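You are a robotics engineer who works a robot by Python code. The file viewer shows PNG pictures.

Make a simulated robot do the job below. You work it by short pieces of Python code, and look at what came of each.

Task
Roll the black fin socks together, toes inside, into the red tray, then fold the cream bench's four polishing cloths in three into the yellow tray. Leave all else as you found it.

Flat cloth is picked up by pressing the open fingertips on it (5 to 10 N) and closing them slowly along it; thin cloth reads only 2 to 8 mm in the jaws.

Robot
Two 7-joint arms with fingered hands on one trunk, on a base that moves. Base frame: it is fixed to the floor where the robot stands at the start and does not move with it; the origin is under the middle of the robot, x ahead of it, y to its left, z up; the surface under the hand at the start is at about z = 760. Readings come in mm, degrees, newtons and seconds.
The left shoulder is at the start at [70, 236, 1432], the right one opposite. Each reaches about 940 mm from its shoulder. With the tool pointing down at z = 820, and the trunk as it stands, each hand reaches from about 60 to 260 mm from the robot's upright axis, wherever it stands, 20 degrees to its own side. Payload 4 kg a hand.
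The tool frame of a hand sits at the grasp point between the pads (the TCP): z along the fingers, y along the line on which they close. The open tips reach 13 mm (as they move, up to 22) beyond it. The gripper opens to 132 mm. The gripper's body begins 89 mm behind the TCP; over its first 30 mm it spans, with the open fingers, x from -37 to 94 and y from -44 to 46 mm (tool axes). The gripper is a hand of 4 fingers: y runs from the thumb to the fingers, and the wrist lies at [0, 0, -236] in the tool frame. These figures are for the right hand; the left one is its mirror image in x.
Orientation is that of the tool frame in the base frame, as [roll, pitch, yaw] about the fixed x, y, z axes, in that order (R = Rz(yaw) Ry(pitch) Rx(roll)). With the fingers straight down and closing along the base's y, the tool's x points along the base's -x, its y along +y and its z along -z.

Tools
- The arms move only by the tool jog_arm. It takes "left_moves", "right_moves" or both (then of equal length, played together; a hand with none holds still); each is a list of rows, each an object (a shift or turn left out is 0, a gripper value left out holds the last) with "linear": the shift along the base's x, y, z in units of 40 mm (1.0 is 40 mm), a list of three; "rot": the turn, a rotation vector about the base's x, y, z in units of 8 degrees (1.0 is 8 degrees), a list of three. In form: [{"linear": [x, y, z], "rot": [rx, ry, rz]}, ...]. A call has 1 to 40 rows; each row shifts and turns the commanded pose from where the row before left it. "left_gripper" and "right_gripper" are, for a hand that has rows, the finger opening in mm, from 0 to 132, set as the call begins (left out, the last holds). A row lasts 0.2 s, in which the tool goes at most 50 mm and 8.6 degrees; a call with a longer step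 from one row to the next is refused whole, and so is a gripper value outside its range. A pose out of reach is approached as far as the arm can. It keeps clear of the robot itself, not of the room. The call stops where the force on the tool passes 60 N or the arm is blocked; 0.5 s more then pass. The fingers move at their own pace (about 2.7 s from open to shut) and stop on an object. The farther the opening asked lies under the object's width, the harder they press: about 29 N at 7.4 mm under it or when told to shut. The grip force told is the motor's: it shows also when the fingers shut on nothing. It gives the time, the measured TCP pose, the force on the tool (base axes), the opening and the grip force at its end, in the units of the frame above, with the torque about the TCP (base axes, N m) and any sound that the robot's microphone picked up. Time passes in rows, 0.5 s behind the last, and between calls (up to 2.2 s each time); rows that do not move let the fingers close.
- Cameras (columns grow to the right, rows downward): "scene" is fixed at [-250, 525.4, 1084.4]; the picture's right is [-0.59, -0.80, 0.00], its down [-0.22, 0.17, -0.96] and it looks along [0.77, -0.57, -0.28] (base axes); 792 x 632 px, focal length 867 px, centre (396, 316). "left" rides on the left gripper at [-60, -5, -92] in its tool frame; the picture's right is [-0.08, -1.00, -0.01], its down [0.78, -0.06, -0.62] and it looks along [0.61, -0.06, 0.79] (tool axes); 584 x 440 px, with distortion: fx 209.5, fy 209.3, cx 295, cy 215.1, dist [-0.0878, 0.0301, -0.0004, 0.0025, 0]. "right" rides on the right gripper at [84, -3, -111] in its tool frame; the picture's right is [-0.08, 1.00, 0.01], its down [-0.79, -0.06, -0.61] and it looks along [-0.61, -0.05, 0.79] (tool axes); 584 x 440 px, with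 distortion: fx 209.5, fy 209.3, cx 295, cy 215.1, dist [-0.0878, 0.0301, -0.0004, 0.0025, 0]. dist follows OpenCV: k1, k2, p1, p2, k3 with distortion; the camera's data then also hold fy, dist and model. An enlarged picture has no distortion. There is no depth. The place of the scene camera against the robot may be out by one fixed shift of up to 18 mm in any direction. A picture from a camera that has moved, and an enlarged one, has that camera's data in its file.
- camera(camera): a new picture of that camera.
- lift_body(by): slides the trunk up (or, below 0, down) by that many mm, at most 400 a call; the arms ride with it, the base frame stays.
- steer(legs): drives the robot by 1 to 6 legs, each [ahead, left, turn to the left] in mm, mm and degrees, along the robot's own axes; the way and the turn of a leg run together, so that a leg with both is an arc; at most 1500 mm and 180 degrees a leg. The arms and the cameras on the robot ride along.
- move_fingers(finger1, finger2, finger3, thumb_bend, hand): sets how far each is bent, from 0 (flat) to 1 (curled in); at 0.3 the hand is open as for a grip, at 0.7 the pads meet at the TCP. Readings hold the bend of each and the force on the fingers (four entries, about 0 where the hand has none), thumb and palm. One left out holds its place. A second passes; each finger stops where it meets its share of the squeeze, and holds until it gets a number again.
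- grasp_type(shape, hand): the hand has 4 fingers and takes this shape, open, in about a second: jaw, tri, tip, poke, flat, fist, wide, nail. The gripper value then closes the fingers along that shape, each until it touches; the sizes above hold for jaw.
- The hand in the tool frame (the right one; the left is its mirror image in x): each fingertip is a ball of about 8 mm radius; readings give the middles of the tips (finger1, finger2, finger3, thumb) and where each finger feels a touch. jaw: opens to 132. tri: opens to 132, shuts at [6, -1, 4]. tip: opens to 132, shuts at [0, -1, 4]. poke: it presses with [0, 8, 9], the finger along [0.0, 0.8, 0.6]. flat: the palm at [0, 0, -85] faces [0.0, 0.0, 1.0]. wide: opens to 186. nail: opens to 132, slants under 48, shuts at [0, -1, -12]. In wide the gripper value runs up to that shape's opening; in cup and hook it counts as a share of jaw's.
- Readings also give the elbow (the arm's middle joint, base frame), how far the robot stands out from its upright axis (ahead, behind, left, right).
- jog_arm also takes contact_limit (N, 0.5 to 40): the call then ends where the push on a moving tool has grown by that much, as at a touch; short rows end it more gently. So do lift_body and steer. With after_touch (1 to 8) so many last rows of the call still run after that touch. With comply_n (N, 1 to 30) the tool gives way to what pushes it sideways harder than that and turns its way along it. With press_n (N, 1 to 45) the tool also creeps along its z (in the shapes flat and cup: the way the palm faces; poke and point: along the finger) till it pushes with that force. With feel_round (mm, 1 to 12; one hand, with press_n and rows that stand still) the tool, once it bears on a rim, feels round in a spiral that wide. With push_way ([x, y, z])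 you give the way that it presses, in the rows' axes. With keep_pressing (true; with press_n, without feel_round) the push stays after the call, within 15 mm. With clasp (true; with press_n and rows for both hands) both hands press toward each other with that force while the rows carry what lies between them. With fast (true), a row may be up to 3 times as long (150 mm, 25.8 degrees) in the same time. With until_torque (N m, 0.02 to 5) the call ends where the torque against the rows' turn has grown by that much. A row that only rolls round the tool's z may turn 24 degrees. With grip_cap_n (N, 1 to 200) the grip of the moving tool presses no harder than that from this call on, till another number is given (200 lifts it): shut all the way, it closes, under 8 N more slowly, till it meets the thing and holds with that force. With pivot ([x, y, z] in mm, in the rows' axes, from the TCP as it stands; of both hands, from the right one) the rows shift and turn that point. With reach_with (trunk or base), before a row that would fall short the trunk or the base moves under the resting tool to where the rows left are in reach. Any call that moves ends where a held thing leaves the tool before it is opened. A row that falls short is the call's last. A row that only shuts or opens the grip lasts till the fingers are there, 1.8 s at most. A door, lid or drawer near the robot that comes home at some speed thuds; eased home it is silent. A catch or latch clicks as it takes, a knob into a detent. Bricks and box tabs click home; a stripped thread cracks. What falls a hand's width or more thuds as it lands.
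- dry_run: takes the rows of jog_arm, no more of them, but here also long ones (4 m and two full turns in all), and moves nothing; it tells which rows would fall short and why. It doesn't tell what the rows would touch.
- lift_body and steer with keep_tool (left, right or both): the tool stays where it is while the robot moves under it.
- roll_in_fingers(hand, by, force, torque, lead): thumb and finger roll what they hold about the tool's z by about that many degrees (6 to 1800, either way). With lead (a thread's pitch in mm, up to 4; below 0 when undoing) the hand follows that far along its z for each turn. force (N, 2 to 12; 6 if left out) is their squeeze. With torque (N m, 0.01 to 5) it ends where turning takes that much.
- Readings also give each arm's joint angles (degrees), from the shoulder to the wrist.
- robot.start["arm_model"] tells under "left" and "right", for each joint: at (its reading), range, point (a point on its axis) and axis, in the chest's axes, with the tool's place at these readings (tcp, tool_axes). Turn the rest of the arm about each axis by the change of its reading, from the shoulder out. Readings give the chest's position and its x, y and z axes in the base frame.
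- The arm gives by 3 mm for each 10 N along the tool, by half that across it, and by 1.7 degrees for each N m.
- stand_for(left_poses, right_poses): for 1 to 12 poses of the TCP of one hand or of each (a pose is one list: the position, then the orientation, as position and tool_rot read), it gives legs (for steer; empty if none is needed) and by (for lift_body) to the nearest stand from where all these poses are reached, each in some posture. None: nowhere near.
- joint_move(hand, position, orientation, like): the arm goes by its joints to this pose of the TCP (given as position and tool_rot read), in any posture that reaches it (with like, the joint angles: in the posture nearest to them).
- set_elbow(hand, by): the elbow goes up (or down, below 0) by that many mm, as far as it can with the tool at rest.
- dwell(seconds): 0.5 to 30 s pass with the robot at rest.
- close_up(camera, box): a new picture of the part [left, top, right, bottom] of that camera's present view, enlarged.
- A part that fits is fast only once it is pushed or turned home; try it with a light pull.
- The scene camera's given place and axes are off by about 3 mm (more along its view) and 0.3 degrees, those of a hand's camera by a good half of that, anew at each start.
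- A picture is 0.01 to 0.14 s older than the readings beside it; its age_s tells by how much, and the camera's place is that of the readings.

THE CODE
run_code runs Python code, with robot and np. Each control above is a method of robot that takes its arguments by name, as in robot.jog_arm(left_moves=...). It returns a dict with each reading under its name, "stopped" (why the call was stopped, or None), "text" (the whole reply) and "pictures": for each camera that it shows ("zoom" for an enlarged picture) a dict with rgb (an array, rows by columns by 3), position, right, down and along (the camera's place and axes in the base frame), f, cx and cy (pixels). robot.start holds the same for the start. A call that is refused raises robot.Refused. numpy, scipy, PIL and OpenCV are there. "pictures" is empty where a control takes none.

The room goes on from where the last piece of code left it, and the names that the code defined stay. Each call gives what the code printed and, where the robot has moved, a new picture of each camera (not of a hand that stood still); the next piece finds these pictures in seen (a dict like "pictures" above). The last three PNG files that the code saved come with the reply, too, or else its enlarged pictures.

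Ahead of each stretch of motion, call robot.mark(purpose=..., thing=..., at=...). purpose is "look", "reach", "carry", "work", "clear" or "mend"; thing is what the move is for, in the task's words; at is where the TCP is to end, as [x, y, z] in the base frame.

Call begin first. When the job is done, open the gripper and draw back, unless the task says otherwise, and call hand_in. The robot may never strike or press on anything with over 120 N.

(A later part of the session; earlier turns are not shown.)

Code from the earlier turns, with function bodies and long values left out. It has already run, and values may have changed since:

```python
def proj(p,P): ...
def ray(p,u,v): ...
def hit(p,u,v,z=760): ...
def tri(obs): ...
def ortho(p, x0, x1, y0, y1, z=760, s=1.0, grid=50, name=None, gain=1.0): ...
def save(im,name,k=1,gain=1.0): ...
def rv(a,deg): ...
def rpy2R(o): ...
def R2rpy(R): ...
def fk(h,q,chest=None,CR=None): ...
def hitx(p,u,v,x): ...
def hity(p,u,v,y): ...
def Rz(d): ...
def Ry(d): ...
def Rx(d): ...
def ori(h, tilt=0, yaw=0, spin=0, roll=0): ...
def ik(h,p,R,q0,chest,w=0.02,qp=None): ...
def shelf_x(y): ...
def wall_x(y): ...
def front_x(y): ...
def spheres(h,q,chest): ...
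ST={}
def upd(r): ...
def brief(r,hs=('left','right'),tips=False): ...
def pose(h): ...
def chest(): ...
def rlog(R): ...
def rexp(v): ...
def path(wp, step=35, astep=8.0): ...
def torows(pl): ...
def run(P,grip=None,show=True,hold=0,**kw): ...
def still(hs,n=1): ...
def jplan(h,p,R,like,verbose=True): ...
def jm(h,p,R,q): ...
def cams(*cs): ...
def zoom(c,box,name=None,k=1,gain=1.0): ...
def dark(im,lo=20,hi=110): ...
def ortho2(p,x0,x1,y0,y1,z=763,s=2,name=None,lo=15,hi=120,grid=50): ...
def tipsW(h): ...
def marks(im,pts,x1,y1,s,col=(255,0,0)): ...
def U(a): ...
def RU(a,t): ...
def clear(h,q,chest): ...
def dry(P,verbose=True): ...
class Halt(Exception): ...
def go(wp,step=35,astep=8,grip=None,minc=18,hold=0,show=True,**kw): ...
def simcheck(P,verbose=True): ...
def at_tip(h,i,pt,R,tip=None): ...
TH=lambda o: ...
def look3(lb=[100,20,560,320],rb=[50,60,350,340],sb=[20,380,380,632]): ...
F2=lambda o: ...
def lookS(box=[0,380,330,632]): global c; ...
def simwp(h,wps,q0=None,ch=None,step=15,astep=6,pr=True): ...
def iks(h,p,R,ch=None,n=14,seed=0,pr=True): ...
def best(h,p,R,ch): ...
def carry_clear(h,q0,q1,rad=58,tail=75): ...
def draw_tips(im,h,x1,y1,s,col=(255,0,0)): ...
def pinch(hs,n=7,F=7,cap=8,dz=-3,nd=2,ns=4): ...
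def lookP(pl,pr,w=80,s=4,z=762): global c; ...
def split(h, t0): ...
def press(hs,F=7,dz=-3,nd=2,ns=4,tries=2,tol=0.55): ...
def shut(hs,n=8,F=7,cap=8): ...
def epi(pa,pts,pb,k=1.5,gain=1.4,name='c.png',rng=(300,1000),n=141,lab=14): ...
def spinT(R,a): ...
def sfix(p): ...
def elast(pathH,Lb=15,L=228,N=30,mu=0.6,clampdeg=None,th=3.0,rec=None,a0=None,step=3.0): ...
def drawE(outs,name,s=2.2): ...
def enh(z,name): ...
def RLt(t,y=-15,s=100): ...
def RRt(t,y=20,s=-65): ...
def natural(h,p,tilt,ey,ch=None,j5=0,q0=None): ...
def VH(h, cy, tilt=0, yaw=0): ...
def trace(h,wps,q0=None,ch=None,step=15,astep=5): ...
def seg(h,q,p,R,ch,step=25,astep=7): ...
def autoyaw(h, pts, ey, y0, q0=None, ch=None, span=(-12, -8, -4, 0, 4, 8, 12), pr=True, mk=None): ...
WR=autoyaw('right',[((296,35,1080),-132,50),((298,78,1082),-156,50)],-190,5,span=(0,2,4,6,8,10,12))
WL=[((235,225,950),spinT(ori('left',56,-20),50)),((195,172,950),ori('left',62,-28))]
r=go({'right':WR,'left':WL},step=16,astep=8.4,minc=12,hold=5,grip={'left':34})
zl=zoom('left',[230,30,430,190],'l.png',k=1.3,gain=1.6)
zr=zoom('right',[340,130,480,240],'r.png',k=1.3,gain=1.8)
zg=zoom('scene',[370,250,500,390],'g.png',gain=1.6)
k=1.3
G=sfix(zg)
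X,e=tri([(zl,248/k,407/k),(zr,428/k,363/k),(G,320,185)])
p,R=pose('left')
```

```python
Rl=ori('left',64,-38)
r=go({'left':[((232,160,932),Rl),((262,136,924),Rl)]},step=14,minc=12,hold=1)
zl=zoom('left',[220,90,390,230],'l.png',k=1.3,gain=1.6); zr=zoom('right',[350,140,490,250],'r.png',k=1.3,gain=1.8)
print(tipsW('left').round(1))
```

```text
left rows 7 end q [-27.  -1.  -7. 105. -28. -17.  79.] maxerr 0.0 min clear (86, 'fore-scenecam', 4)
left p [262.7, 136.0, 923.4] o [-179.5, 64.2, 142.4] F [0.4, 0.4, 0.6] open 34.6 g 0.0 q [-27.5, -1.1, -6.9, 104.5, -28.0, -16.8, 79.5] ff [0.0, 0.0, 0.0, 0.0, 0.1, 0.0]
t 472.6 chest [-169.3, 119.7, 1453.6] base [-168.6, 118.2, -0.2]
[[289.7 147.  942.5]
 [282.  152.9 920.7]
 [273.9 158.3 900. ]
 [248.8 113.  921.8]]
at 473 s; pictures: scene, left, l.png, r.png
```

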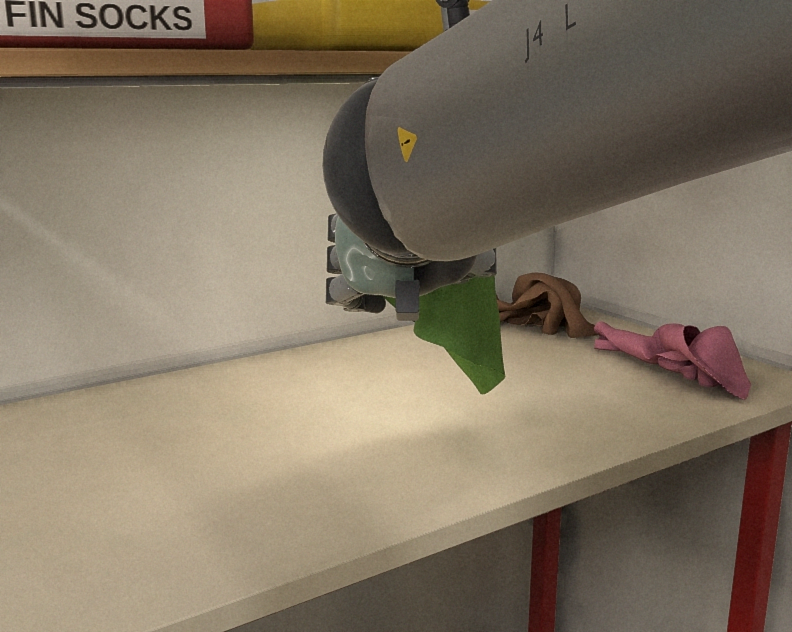

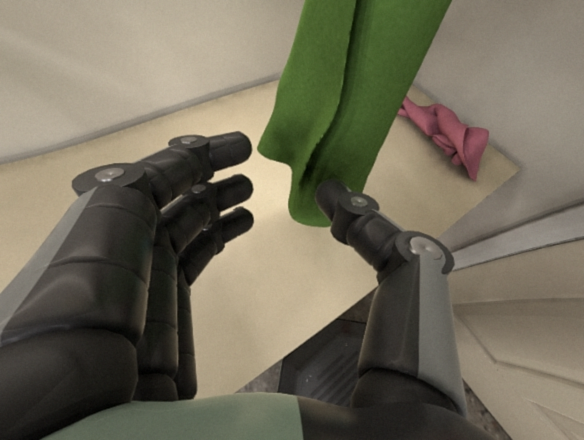

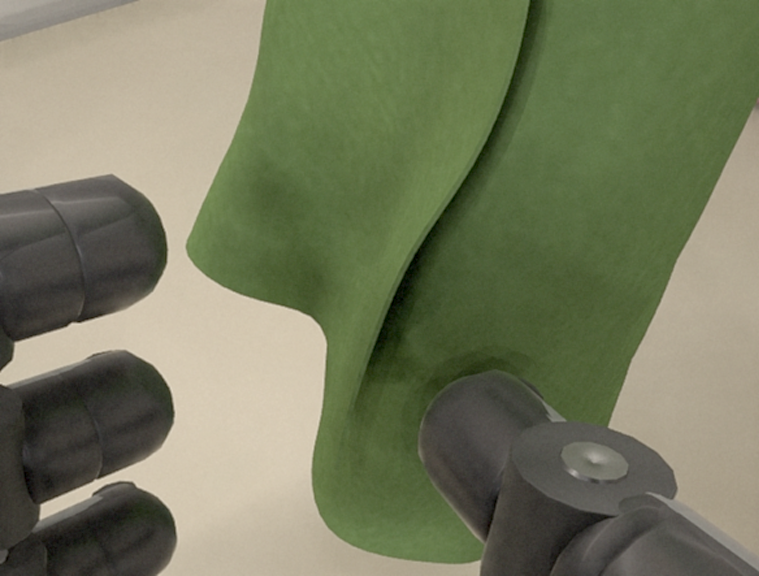

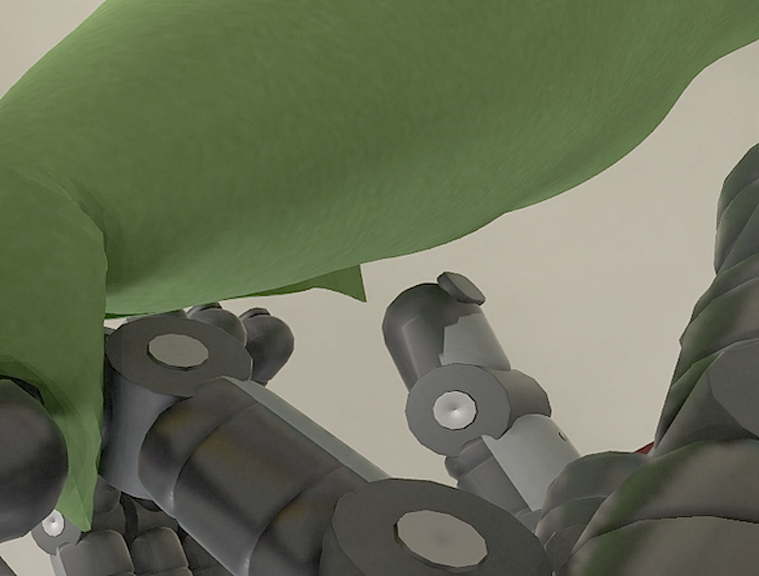

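```python
X,e=tri([(zl,353/k,418/k),(zr,366/k,302/k)]); T,e2=tri([(zl,480/k,432/k),(zr,430/k,325/k)]); p,R=pose('left')
print('corner',X,e,'tool',R.T@(X-p)); print('thumb seen',T,e2,'tool',R.T@(T-p),ST['left_fingertips'][3])
U,e=tri([(zl,408/k,262/k),(zr,315/k,288/k)]); print('edge',U,e,R.T@(U-p))
```

```text
corner [266.9 121.  915.9] [1.8752847690223218, 1.8752847690222634] tool [ 1.3 -9.3 14.6]
thumb seen [252.5 110.9 923.8] [2.93785824089567, 2.9378582408957166] tool [ -3.5 -26.1   6.6] [0.1, -26.7, 3.6]
edge [273.4 111.2 939.4] [3.3414695197816746, 3.341469519781704] [-24.7 -13.   14.5]
at 473 s; pictures: none, as the robot has not moved
```

```python
p,R=pose('left')
r=go({'left':[(p+R@[-5,7,8],None),(p+R@[-6,8,19],None)]},step=10,minc=12,hold=1,show=False)
zl0=zoom('left',[220,100,390,240],'l0.png',k=1.3,gain=1.6)
r=upd(robot.jog_arm(**still(['left'],7),left_gripper=0,grip_cap_n=10)); brief(r,['left'],tips=True)
zl=zoom('left',[220,100,390,240],'l.png',k=1.3,gain=1.6); zr=zoom('right',[350,140,490,250],'r.png',k=1.3,gain=1.8)
```

```text
left p [283.2, 130.2, 921.2] o [-179.6, 64.2, 142.4] F [0.4, 0.0, 0.7] open 0.0 g 10.6 q [-24.2, -1.8, -7.2, 101.9, -27.7, -17.6, 79.6] ff [0.1, 0.0, 0.1, 0.1, 0.0, 0.0]
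   tips [[-22.5, -5.1, 2.8], [0.4, 10.4, 7.2], [22.8, -1.1, 3.3], [0.4, -6.9, 5.3]] [0.75, 0.68, 0.74, 0.7] jaw
t 477.1 chest [-169.4, 119.7, 1453.6] base [-168.6, 118.2, -0.2]
at 478 s; pictures: scene, left, l0.png, l.png, r.png
```

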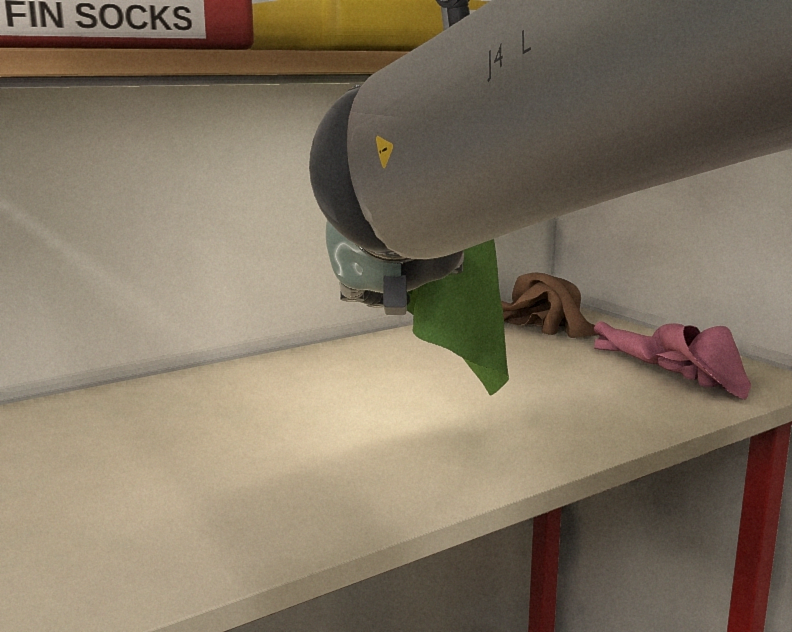

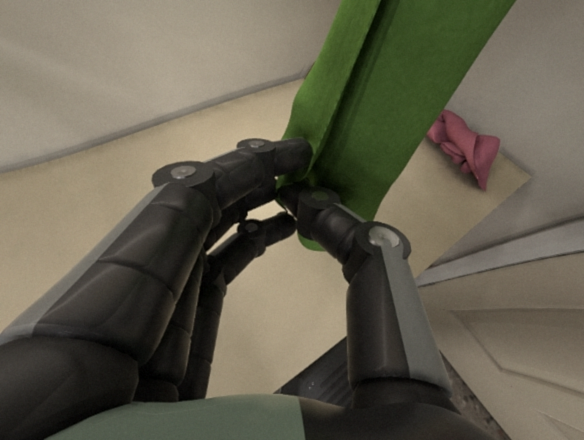

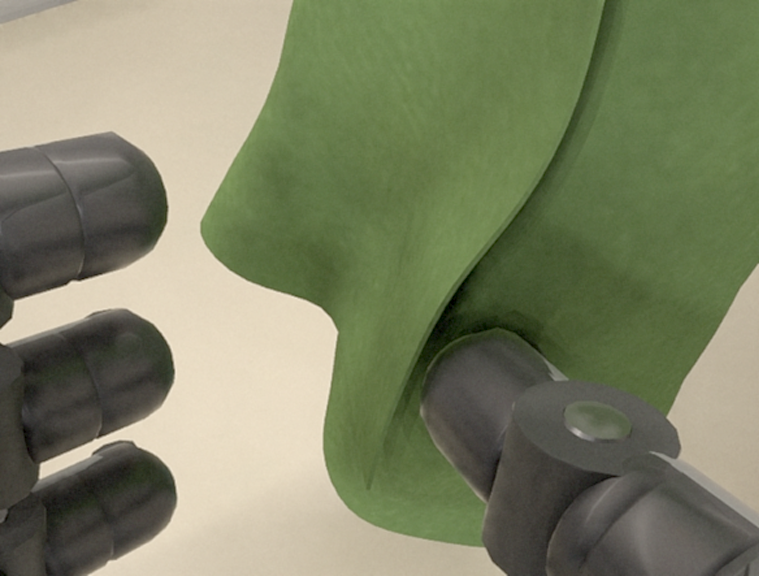

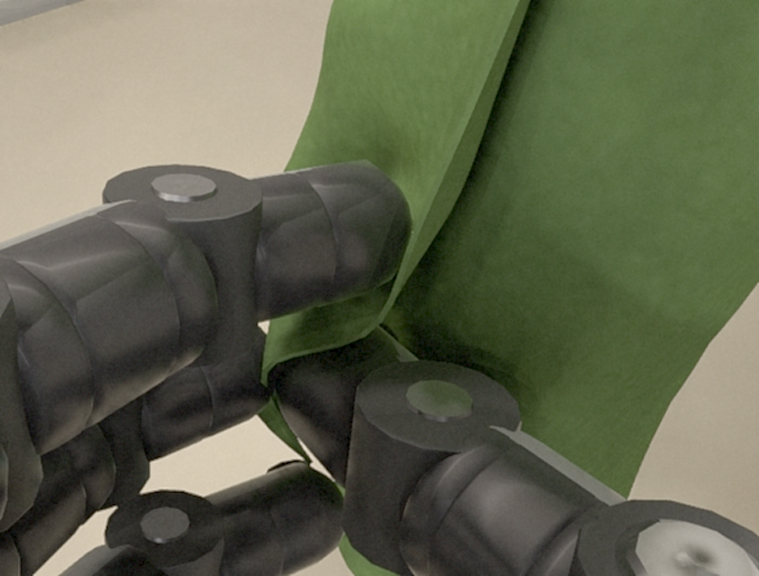

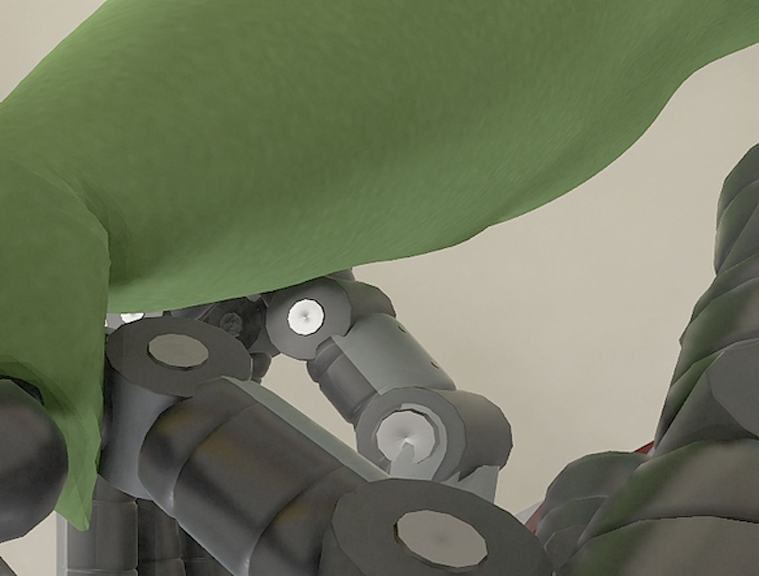

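```python
offR=np.array([0,18,-10.]); pR,RR=pose('right'); pL,RL=pose('left'); print('now',pL+RL@[0,2,6]-(pR+RR@offR),np.linalg.norm(pL+RL@[0,2,6]-(pR+RR@offR)))
WR=autoyaw('right',[((292,62,1082),-120,51),((287,45,1080),-85,52),((282,30,1076),-55,53),((278,18,1072),-25,54)],-180,19,span=(-4,-2,0,2,4))
WL=[((280,168,950),spinT(ori('left',62,-33),15)),((283,188,990),spinT(ori('left',60,-28),32)),((286,200,1035),spinT(ori('left',58,-24),48)),((290,203,1078),spinT(ori('left',56,-21),62))]
for (a,A),(b,B) in zip(WR,WL): print(round(np.linalg.norm(np.array(b)+B@[0,2,6]-a-A@offR)))
print(trace('left',WL))
robot.mark(purpose='work',thing='green polishing cloth',at=[290,203,1078])
r=go({'right':WR,'left':WL},step=16,astep=8.4,minc=12,hold=3); print(r['right_elbow'],r['left_elbow'],r['right_bend'],r['left_fingertips'])
zg=zoom('scene',[250,0,650,400],'g.png',gain=1.5)
```

```text
now [   7.9   57.9 -155.7] 166.31001183829866
right [ 292.   62. 1082.] tilt 51 yaw 23 [-16.  15. -30. 134.  10. -62. 144.] err 0.0 elbow y -190 -125 -190 (80, 'fore-rwall')
right [ 287.   45. 1080.] tilt 52 yaw 23 [-12.  28. -34. 135.   7. -60. 124.] err 0.0 elbow y -263 -203 -263 (7, 'fore-rwall')
right [ 282.   30. 1076.] tilt 53 yaw 19 [-10.  34. -43. 136.  26. -58.  85.] err 0.0 elbow y -291 -271 -291 (-21, 'fore-rwall')
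right [ 278.   18. 1072.] tilt 54 yaw 15 [ -7.  35. -51. 136.  42. -55.  44.] err 0.0 elbow y -297 -293 -297 (-27, 'fore-rwall')
177
187
194
196
[(array([-28.,   2.,  -8., 111., -23., -23.,  70.]), np.float64(0.0), 345, 361, 361), (array([-29.,   4., -10., 120., -17., -31.,  56.]), np.float64(0.0), 364, 372, 372), (array([-29.,   5., -13., 128., -10., -41.,  42.]), np.float64(0.0), 374, 379, 379), (array([-27.,   5., -17., 135.,  -2., -52.,  25.]), np.float64(0.0), 376, 379, 376)]
right rows 18 end q [ -8.  35. -51. 136.  42. -55.  44.] maxerr 0.0 min clear (-26, 'fore-rwall', 18)
left rows 18 end q [-27.   5. -17. 135.  -2. -52.  25.] maxerr 0.0 min clear (65, 'fore-scenecam', 14)
right rows 18 end q [ -8.  35. -51. 136.  42. -55.  44.] maxerr 0.0 min clear (-26, 'fore-rwall', 18)
left rows 18 end q [-27.   5. -17. 135.  -2. -52.  25.] maxerr 0.0 min clear (65, 'fore-scenecam', 14)
Traceback (most recent call last):
  File "code217", line 7, in <module>
    r=go({'right':WR,'left':WL},step=16,astep=8.4,minc=12,hold=3); print(r['right_elbow'],r['left_elbow'],r['right_bend'],r['left_fingertips'])
  File "code32", line 41, in go
    if W<minc: simcheck(P); raise Halt('clearance %s'%W)
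                            ^^^^^^^^^^^^^^^^^^^^^^^^^^^^
Halt: clearance -26
at 478 s; pictures: none, as the robot has not moved
```

```python
def beamyaw(h,pts,ey,y0,q0=None,ch=None,span=(-9,-6,-3,0,3,6),width=4,pr=True,mk=None):
    ch=chest() if ch is None else ch; q=np.array(ST[h+'_joint angles'] if q0 is None else q0,float); mk=mk or VH
    B=[(0,y0,q,[],[])]
    for p,cy,t in pts:
        p=np.array(p,float); C=[]
        for c0,y,q,W,L in B:
            for d in span:
                R=mk(h,cy,t,y+d); q1,em,e=seg(h,q,p,R,ch,step=30,astep=9)
                out=max(0,-225-min(e)) if h=='right' else max(0,max(e)-470)
                cst=0.4*abs(e[-1]-ey)+3*out+30*em+0.5*abs(q1[4])+0.7*abs(d)+8*max(0,-5-q1[1])+6*max(0,q1[3]-139)
                C.append((c0+cst,y+d,q1,W+[(p,R)],L+[(p,t,y+d,q1.round(),round(em,1),round(min(e)),round(max(e)),round(e[-1]),clear(h,q1,ch))]))
        C.sort(key=lambda c:c[0]); B=C[:width]
    if pr:
        for l in B[0][4]: print(h,*l)
    beamyaw.q=B[0][2]; beamyaw.y=B[0][1]
    return B[0][3]
WR=beamyaw('right',[((294,68,1080),-120,51),((290,55,1076),-85,52),((286,42,1070),-55,53),((282,32,1064),-25,54)],-175,19)
WL=[((282,168,950),spinT(ori('left',62,-33),15)),((286,190,990),spinT(ori('left',60,-28),32)),((290,202,1032),spinT(ori('left',58,-24),48)),((292,207,1070),spinT(ori('left',56,-21),62))]
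for (a,A),(b,B) in zip(WR,WL): print(round(np.linalg.norm(np.array(b)+B@[0,2,6]-a-A@offR)))
r=go({'right':WR,'left':WL},step=16,astep=8.4,minc=12,hold=3); print(r['right_elbow'],r['left_elbow'],r['right_bend'],r['left_fingertips'])
zg=zoom('scene',[250,0,650,400],'g.png',gain=1.5)
```

```text
right [ 294.   68. 1080.] 51 19 [-12.  15. -40. 133.  35. -62. 125.] 0.0 -184 -123 -184 (86, 'fore-rwall')
right [ 290.   55. 1076.] 52 10 [ -5.  16. -54. 131.  66. -56.  68.] 0.0 -189 -185 -185 (85, 'fore-rwall')
right [ 286.   42. 1070.] 53 4 [ -4.  15. -58. 129.  77. -52.  30.] 0.0 -183 -181 -182 (88, 'fore-rwall')
right [ 282.   32. 1064.] 54 -2 [ -4.  13. -60. 127.  83. -46.  -7.] 0.0 -177 -167 -167 (103, 'fore-rwall')
172
179
183
182
right rows 18 end q [ -4.  13. -60. 127.  83. -46.  -7.] maxerr 0.0 min clear (81, 'fore-rwall', 7)
left rows 18 end q [-26.   6. -16. 133.  -4. -51.  27.] maxerr 0.0 min clear (61, 'fore-scenecam', 15)
arm-arm 18 ('cam', 'cam', 18) start 105
right rows 18 end q [ -4.  13. -60. 127.  83. -46.  -7.] maxerr 0.0 min clear (81, 'fore-rwall', 7)
left rows 18 end q [-26.   6. -16. 133.  -4. -51.  27.] maxerr 0.0 min clear (61, 'fore-scenecam', 15)
arm-arm 18 ('cam', 'cam', 18) start 105
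Traceback (most recent call last):
  File "code218", line 20, in <module>
    r=go({'right':WR,'left':WL},step=16,astep=8.4,minc=12,hold=3); print(r['right_elbow'],r['left_elbow'],r['right_bend'],r['left_fingertips'])
  File "code32", line 41, in go
    if W<minc: simcheck(P); raise Halt('clearance %s'%W)
                            ^^^^^^^^^^^^^^^^^^^^^^^^^^^^
Halt: clearance -1
at 478 s; pictures: none, as the robot has not moved
```

```python
WR=[((296,74,1080),VH('right',-135,51,21)),((294,70,1076),VH('right',-112,52,22)),((292,66,1070),VH('right',-90,53,22)),((290,62,1064),VH('right',-68,54,22))]
WL=[((282,172,950),spinT(ori('left',62,-33),15)),((288,198,990),spinT(ori('left',60,-28),32)),((294,214,1032),spinT(ori('left',58,-23),48)),((298,224,1070),spinT(ori('left',56,-19),62))]
for (a,A),(b,B) in zip(WR,WL): print(round(np.linalg.norm(np.array(b)+B@[0,2,6]-a-A@offR)))
TR=trace('right',WR); print(TR)
if min(o[2] for o in TR)>-250:
    r=go({'right':WR,'left':WL},step=16,astep=8.4,minc=12,hold=3); print(r['right_elbow'],r['left_elbow'],r['right_bend'],r['left_fingertips'])
    zg=zoom('scene',[250,0,650,400],'g.png',gain=1.5)
```

```text
167
168
172
181
[(array([-15.,   9., -34., 132.,  26., -62., 141.]), np.float64(0.0), -156, -117, -156), (array([-13.,  18., -36., 132.,  20., -60., 132.]), np.float64(0.0), -204, -166, -204), (array([-10.,  25., -41., 132.,  21., -58., 117.]), np.float64(0.0), -242, -212, -242), (array([ -8.,  30., -45., 131.,  23., -55., 100.]), np.float64(0.0), -271, -249, -271)]
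at 478 s; pictures: none, as the robot has not moved
```

```python
WR=[((296,74,1080),VH('right',-135,51,20)),((294,70,1076),VH('right',-112,52,19)),((292,66,1070),VH('right',-90,53,18)),((290,62,1064),VH('right',-68,54,17))]
TR=trace('right',WR); print(TR)
if min(o[2] for o in TR)>-250:
    r=go({'right':WR,'left':WL},step=16,astep=8.4,minc=12,hold=3); print(r['right_elbow'],r['left_elbow'],r['right_bend'],r['left_fingertips'])
    zg=zoom('scene',[250,0,650,400],'g.png',gain=1.5)
```

```text
[(array([-15.,  10., -36., 132.,  31., -61., 138.]), np.float64(0.0), -155, -117, -155), (array([-11.,  17., -42., 132.,  34., -60., 120.]), np.float64(0.0), -197, -164, -197), (array([ -8.,  23., -47., 131.,  38., -57., 102.]), np.float64(0.0), -228, -204, -228), (array([ -5.,  27., -53., 131.,  43., -55.,  83.]), np.float64(0.0), -250, -232, -250)]
at 478 s; pictures: none, as the robot has not moved
```

```python
WR[3]=((290,63,1064),VH('right',-70,54,16))
r=go({'right':WR,'left':WL},step=16,astep=8.4,minc=12,hold=3); print(r['right_elbow'],r['left_elbow'],r['right_bend'],r['left_fingertips'])
zg=zoom('scene',[250,0,650,400],'g.png',gain=1.5)
```

```text
right rows 14 end q [ -6.  25. -53. 130.  46. -55.  80.] maxerr 0.0 min clear (30, 'fore-rwall', 14)
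left rows 14 end q [-26.   7. -14. 133.  -4. -51.  29.] maxerr 0.0 min clear (57, 'fore-scenecam', 12)
right p [289.7, 63.1, 1064.0] o [174.5, -53.8, 22.8] F [0.1, 1.2, 0.0] open 75.1 g 0.1 q [-5.0, 25.2, -53.9, 130.4, 47.1, -55.2, 79.9] ff [0.0, 0.1, 0.1, 0.1, 0.0, 0.0]
left p [297.5, 222.9, 1070.0] o [127.5, 22.7, 87.2] F [-0.4, -0.7, 0.4] open 0.0 g 9.9 q [-26.1, 6.8, -14.2, 133.7, -4.3, -50.9, 28.9] ff [0.0, 0.0, 0.0, 0.0, 0.0, 0.1]
t 482.1 chest [-169.3, 119.3, 1453.6] base [-168.6, 118.2, -0.2]
[-111.1, -241.1, 1128.0] [-226.0, 388.0, 1129.9] [0.01, 0.64, 0.01, 0.86] [[-22.5, -5.1, 2.8], [-0.5, 13.2, 7.9], [22.8, -1.1, 3.3], [0.5, -0.2, 1.8]]
at 482 s; pictures: scene, right, left, g.png
```

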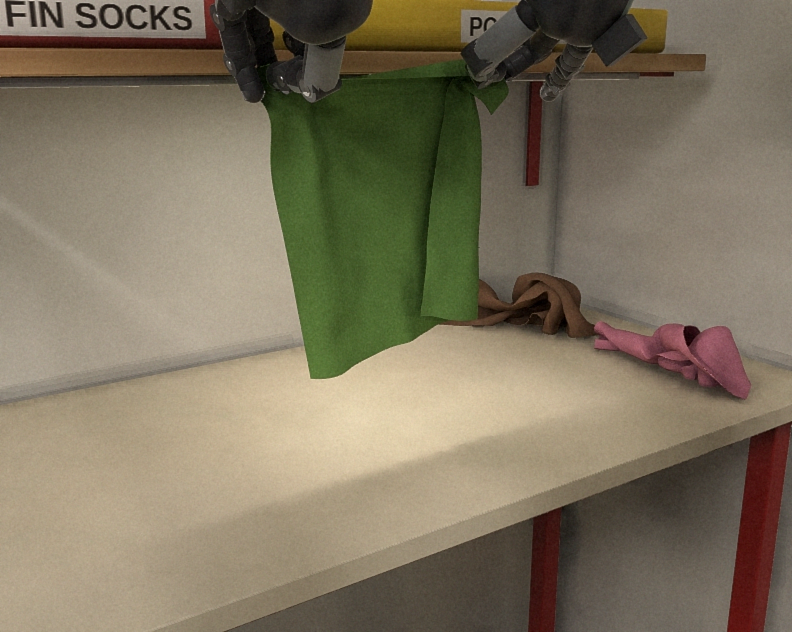

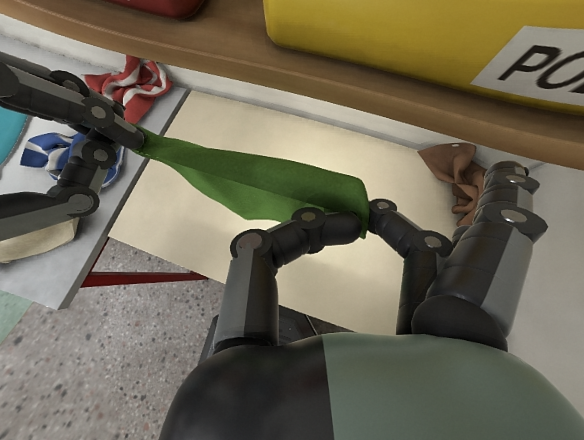

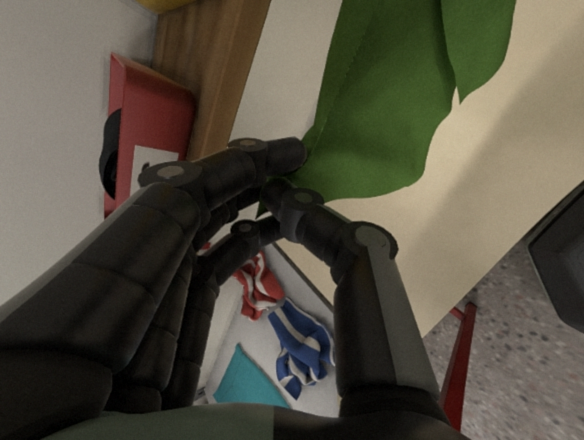

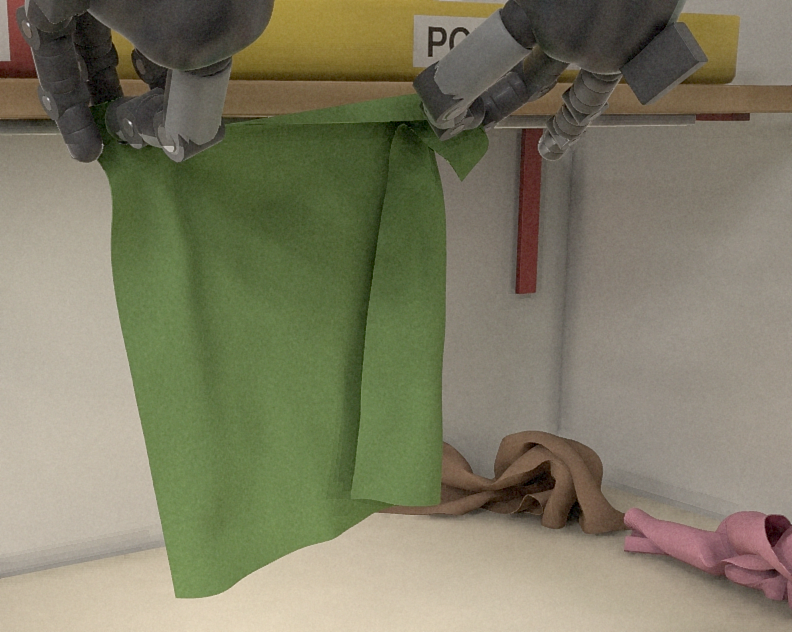

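```python
zl=zoom('left',[220,120,370,240],'l.png',k=1.3,gain=2.0); zr=zoom('right',[90,100,210,190],'r.png',k=1.3,gain=1.8); zg=zoom('scene',[215,30,345,135],'g.png',gain=1.8)
print(ST['left_fingertips'],ST['left_bend'],ST['left_gripper_force'])
```

```text
[[-22.5, -5.1, 2.8], [-0.5, 13.2, 7.9], [22.8, -1.1, 3.3], [0.5, -0.2, 1.8]] [0.75, 0.66, 0.74, 0.7] 9.9
at 485 s; pictures: l.png, r.png, g.png
```

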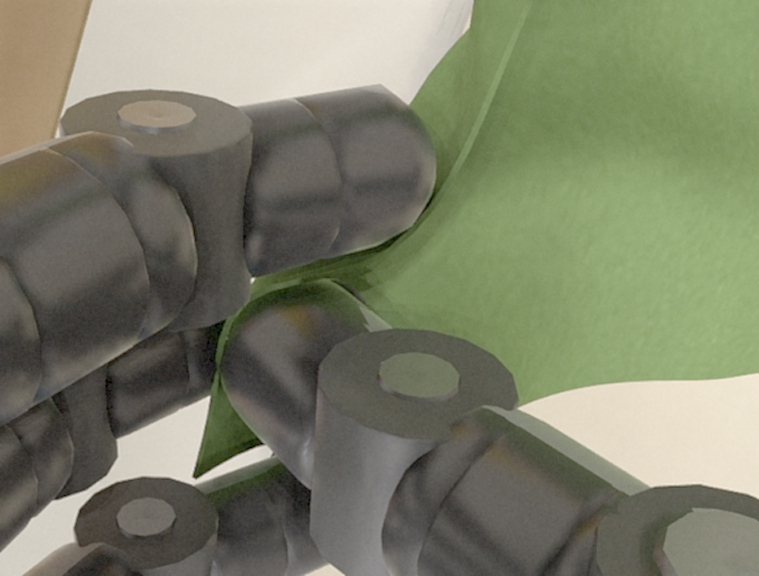

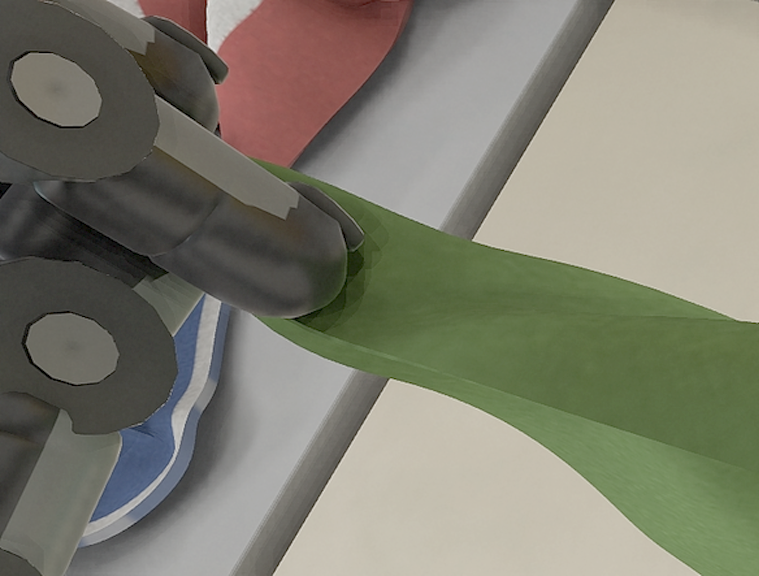

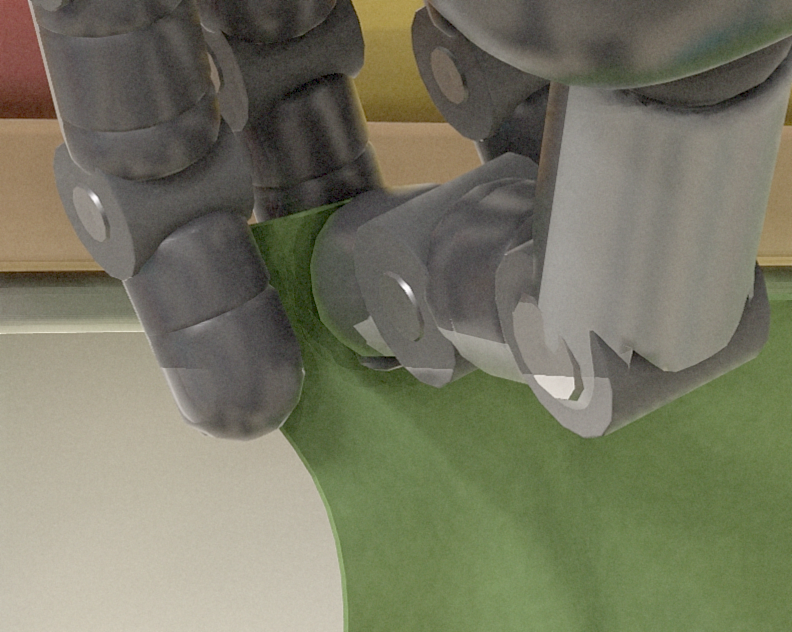

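```python
WR=beamyaw('right',[((280,62,1015),-66,57),((265,78,965),-66,60),((250,100,928),-66,62)],-150,16,span=(-2,0,2,4,6,8))
WL=[((298,205,1080),VH('left',14,55,-21)),((299,188,1090),VH('left',18,55,-23)),((300,170,1096),VH('left',22,55,-25))]
for (a,A),(b,B) in zip(WR,WL): print(round(np.linalg.norm(np.array(b)+B@[0,2,6]-a-A@offR)))
robot.mark(purpose='mend',thing='green polishing cloth',at=[250,100,928])
r=go({'right':WR,'left':WL},step=18,astep=8.4,minc=12,hold=2); print(r['right_elbow'],r['left_elbow'])
zg=zoom('scene',[250,60,650,440],'g.png',gain=1.5)
```

```text
right [ 280.   62. 1015.] 57 14 [ -7.  27. -57. 123.  46. -43.  82.] 0.0 -252 -248 -252 (18, 'fore-rwall')
right [265.  78. 965.] 60 12 [ -9.  24. -61. 113.  49. -31.  83.] 0.0 -243 -232 -232 (38, 'fore-rwall')
right [250. 100. 928.] 62 10 [-10.  19. -63. 103.  52. -22.  83.] 0.0 -216 -200 -200 (70, 'fore-rwall')
172
177
189
right rows 10 end q [-10.  19. -63. 103.  52. -22.  83.] maxerr 0.0 min clear (18, 'fore-rwall', 3)
left rows 10 end q [-23.  -2. -17. 134.  -6. -59.  40.] maxerr 0.0 min clear (62, 'fore-scenecam', 1)
right p [249.7, 100.0, 930.0] o [155.2, -58.9, 38.4] F [1.9, 2.5, 4.3] open 75.1 g 0.0 q [-10.9, 18.4, -62.6, 103.4, 51.6, -22.0, 81.7] ff [0.1, 0.0, 0.1, 0.1, 0.1, 0.0]
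left p [299.9, 170.0, 1094.4] o [136.0, 36.8, 96.8] F [-1.9, -2.2, -4.3] open 0.0 g 10.5 q [-22.9, -1.6, -17.2, 134.2, -6.1, -58.6, 40.2] ff [0.0, 0.0, 0.0, 0.0, 0.1, 0.0]
t 488.9 chest [-169.6, 119.3, 1453.6] base [-168.6, 118.2, -0.2]
[-150.9, -198.9, 1119.0] [-209.0, 335.9, 1122.9]
at 489 s; pictures: scene, right, left, g.png
```

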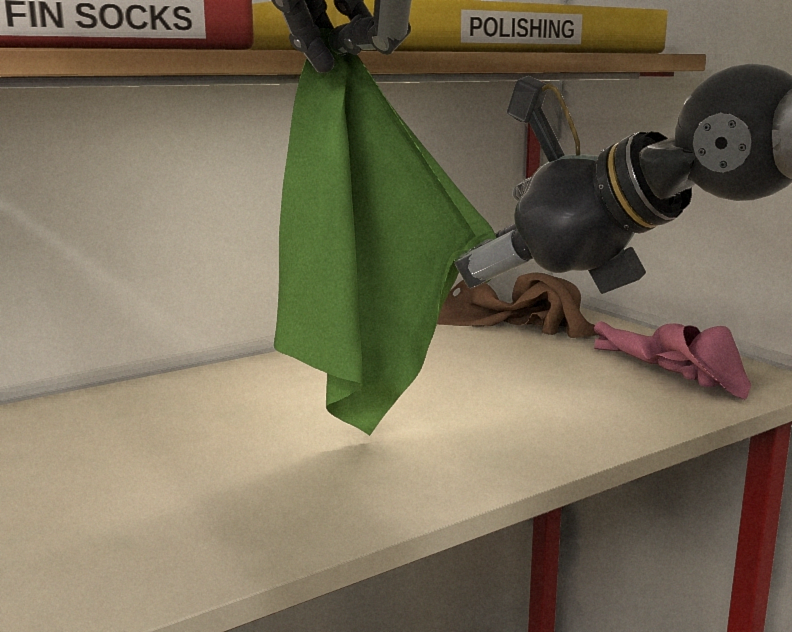

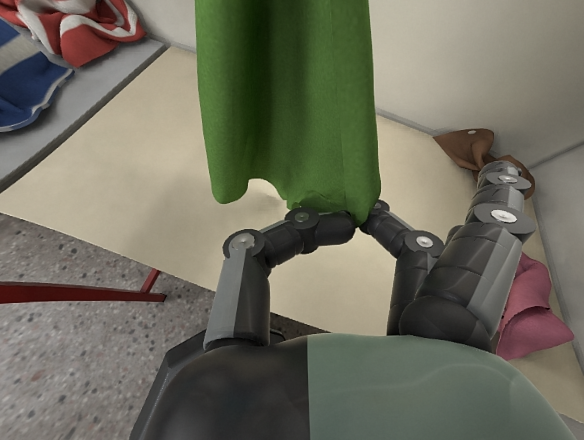

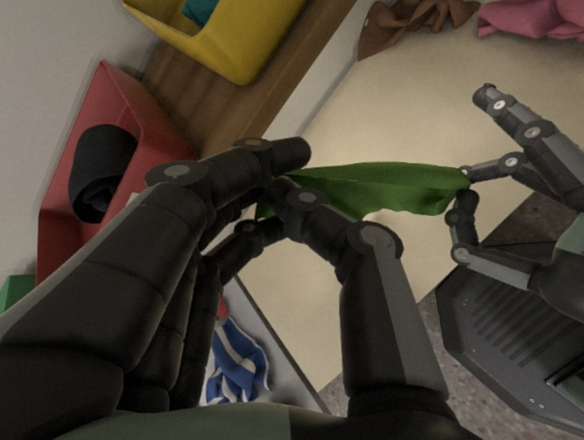

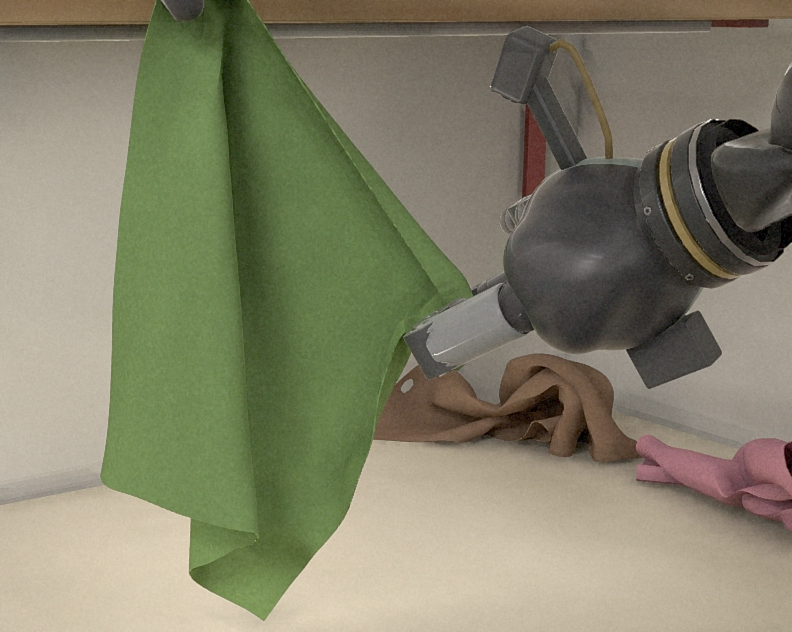

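```python
r=go({'right':[((254,105,938),None)]},step=12,minc=12,show=False)
r=upd(robot.move_fingers(hand='right',finger2=0.5,thumb_bend=0.55)); brief(r,['right'],tips=True)
p,R=pose('right')
r=go({'right':[(p+[-12,-8,-12],None),((195,62,915),ori('right',64,22))]},step=16,minc=12,hold=2); print(r['right_elbow'],r['right_fingertips'])
zg=zoom('scene',[250,60,650,440],'g.png',gain=1.5)
```

```text
right p [253.8, 104.7, 936.9] o [155.4, -58.9, 38.1] F [0.2, 0.5, -0.1] open 90.0 g 0.1 q [-10.6, 17.7, -62.4, 104.1, 51.7, -23.0, 80.7] ff [0.0, 0.1, 0.0, 0.1, 0.0, 0.0]
   tips [[23.8, 103.3, -13.0], [-0.3, 34.4, 1.5], [-23.3, 101.9, -12.9], [0.0, 0.3, -8.3]] [0.01, 0.55, 0.01, 0.77] fingers
t 493.5 chest [-170.2, 119.0, 1453.5] base [-168.6, 118.2, -0.2]
right rows 6 end q [-16.  34. -62. 108.  41. -13. 104.] maxerr 0.0 min clear (-15, 'fore-rwall', 6)
right rows 6 end q [-16.  34. -62. 108.  41. -13. 104.] maxerr 0.0 min clear (-15, 'fore-rwall', 6)
Traceback (most recent call last):
  File "code224", line 4, in <module>
    r=go({'right':[(p+[-12,-8,-12],None),((195,62,915),ori('right',64,22))]},step=16,minc=12,hold=2); print(r['right_elbow'],r['right_fingertips'])
  File "code32", line 41, in go
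    if W<minc: simcheck(P); raise Halt('clearance %s'%W)
                            ^^^^^^^^^^^^^^^^^^^^^^^^^^^^
Halt: clearance -15
at 494 s; pictures: scene, right
```

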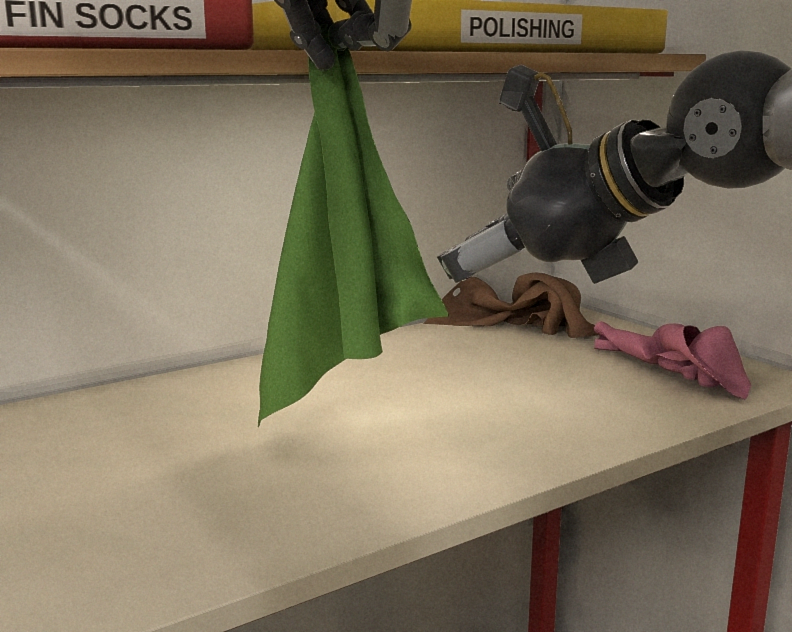

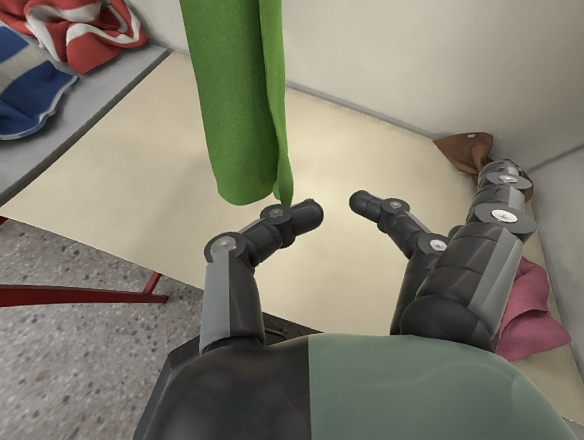

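```python
r=upd(robot.move_fingers(hand='right',finger1=0.48,finger3=0.48)); r=upd(robot.dwell(seconds=2.5)); brief(r,['right'],tips=True)
robot.camera(camera='scene'); robot.camera(camera='scene')
zr=zoom('right',[200,90,400,250],'r.png',k=1.3,gain=1.6); zg=zoom('scene',[340,200,520,370],'g.png',gain=1.6); zl=zoom('left',[330,120,510,260],'l.png',k=1.3,gain=1.8)
```

```text
right p [254.2, 104.6, 936.7] o [155.5, -58.9, 38.1] F [-0.1, 0.2, 0.4] open 83.4 g 0.0 q [-10.6, 17.7, -62.4, 104.1, 51.8, -23.0, 80.7] ff [0.1, 0.0, 0.0, 0.1, 0.0, 0.0]
   tips [[22.3, 60.8, 7.6], [0.2, 41.4, 5.4], [-22.6, 84.3, 2.7], [0.6, -35.3, 4.2]] [0.38, 0.5, 0.19, 0.55] fingers
t 499.7 chest [-169.7, 119.4, 1453.5] base [-168.6, 118.2, -0.2]
at 501 s; pictures: scene, right, r.png, g.png, l.png
```

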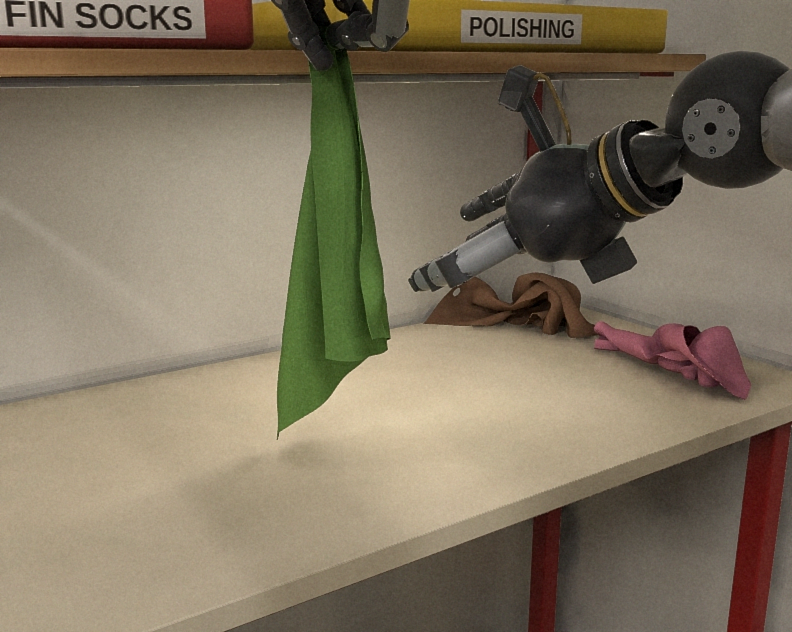

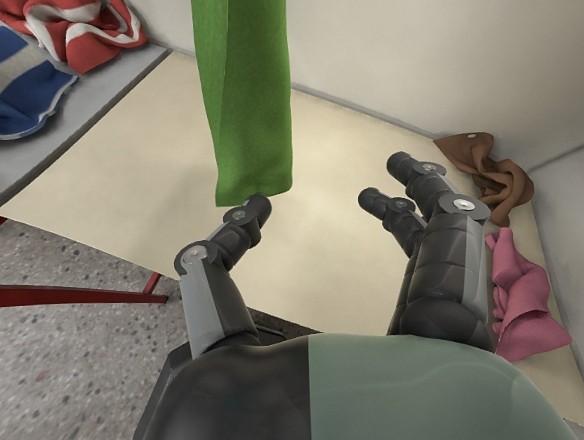

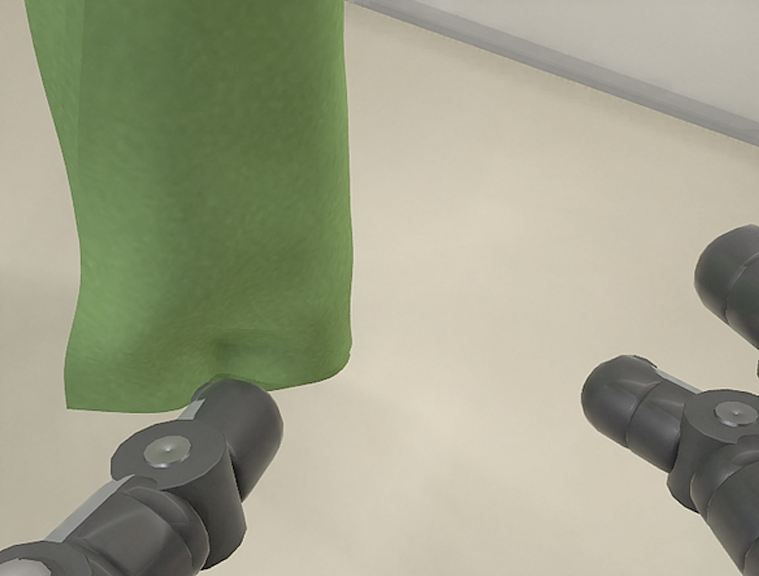

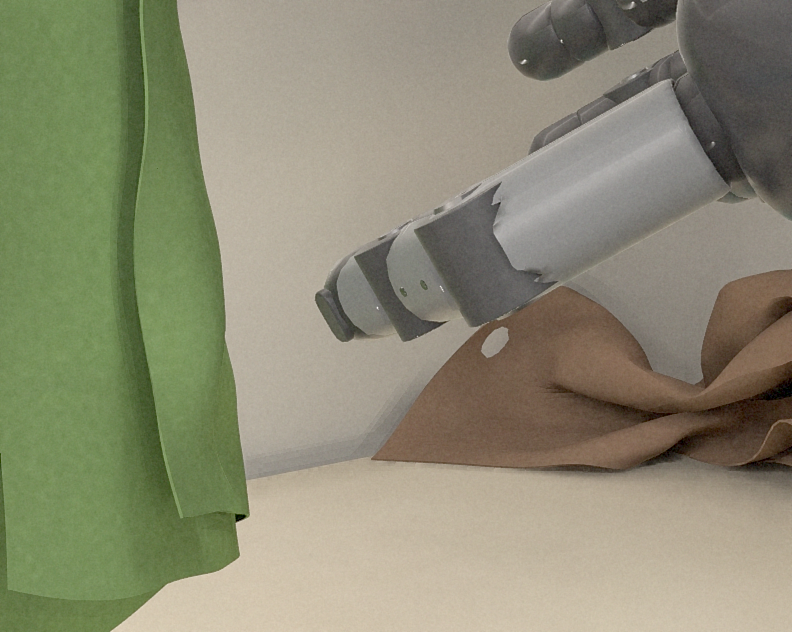

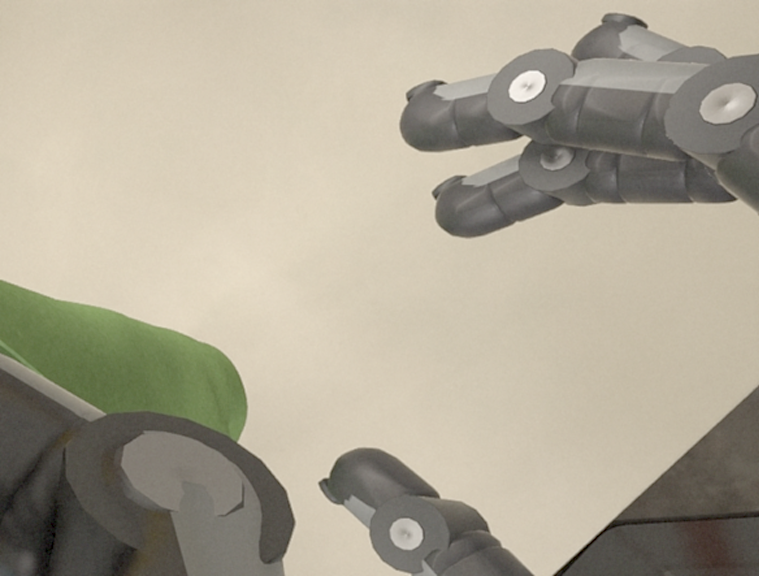

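```python
X,e=tri([(sfix(zg),182,517),(zr,67/k,408/k)]); print('K',X,e); a=hit(zr,190/k,408/k,X[2]); print(a,np.degrees(np.arctan2(*(X-a)[[1,0]])))
WL=[((302,172,1100),VH('left',50,52,-25)),((304,172,1104),VH('left',80,50,-25))]
WR=beamyaw('right',[((228,95,905),-72,63),((205,88,890),-76,65)],-190,10,span=(-3,0,3,6))
print(trace('left',WL))
r=go({'right':WR,'left':WL},step=18,astep=6,minc=12,hold=8); print(r['right_elbow'],r['left_elbow'],r['right_bend'])
zg=zoom('scene',[250,60,650,440],'g.png',gain=1.5)
```

```text
K [251.3 182.8 891.8] [2.9824502267597803, 2.982450226759767]
[263.4 157.3 891.8] 115.22313841006195
right [228.  95. 905.] 63 7 [-14.  16. -63.  98.  54. -16.  87.] 0.0 -191 -186 -186 (84, 'fore-rwall')
right [205.  88. 890.] 65 7 [-16.  17. -63.  95.  55.  -9.  94.] 0.0 -189 -189 -189 (81, 'fore-rwall')
[(array([-23.,  -9., -15., 135.,  -6., -65.,  61.]), np.float64(0.0), 293, 325, 293), (array([-20.,  -9., -17., 135.,   1., -69.,  86.]), np.float64(0.0), 292, 292, 292)]
right rows 11 end q [-16.  17. -63.  95.  55.  -9.  94.] maxerr 0.0 min clear (76, 'fore-rwall', 1)
left rows 11 end q [-20.  -9. -17. 135.   1. -69.  86.] maxerr 0.0 min clear (108, 'cam-tray', 11)
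right p [204.7, 87.8, 890.0] o [164.9, -64.1, 23.6] F [0.0, 0.4, 0.7] open 67.1 g 0.1 q [-16.1, 16.6, -63.6, 94.8, 55.5, -9.5, 93.5] ff [0.0, 0.0, 0.0, 0.0, 0.0, 0.0]
left p [303.8, 172.0, 1103.8] o [-163.3, 47.5, 177.4] F [-0.2, 0.8, 0.2] open 0.0 g 10.3 q [-19.9, -7.4, -18.7, 135.0, 4.1, -69.1, 85.2] ff [0.0, 0.1, 0.1, 0.1, 0.1, 0.0]
t 504.7 chest [-169.9, 119.3, 1453.4] base [-168.6, 118.2, -0.2]
[-182.0, -188.0, 1121.9] [-190.1, 299.8, 1121.0] [0.48, 0.5, 0.39, 0.55]
at 505 s; pictures: scene, right, left, g.png
```

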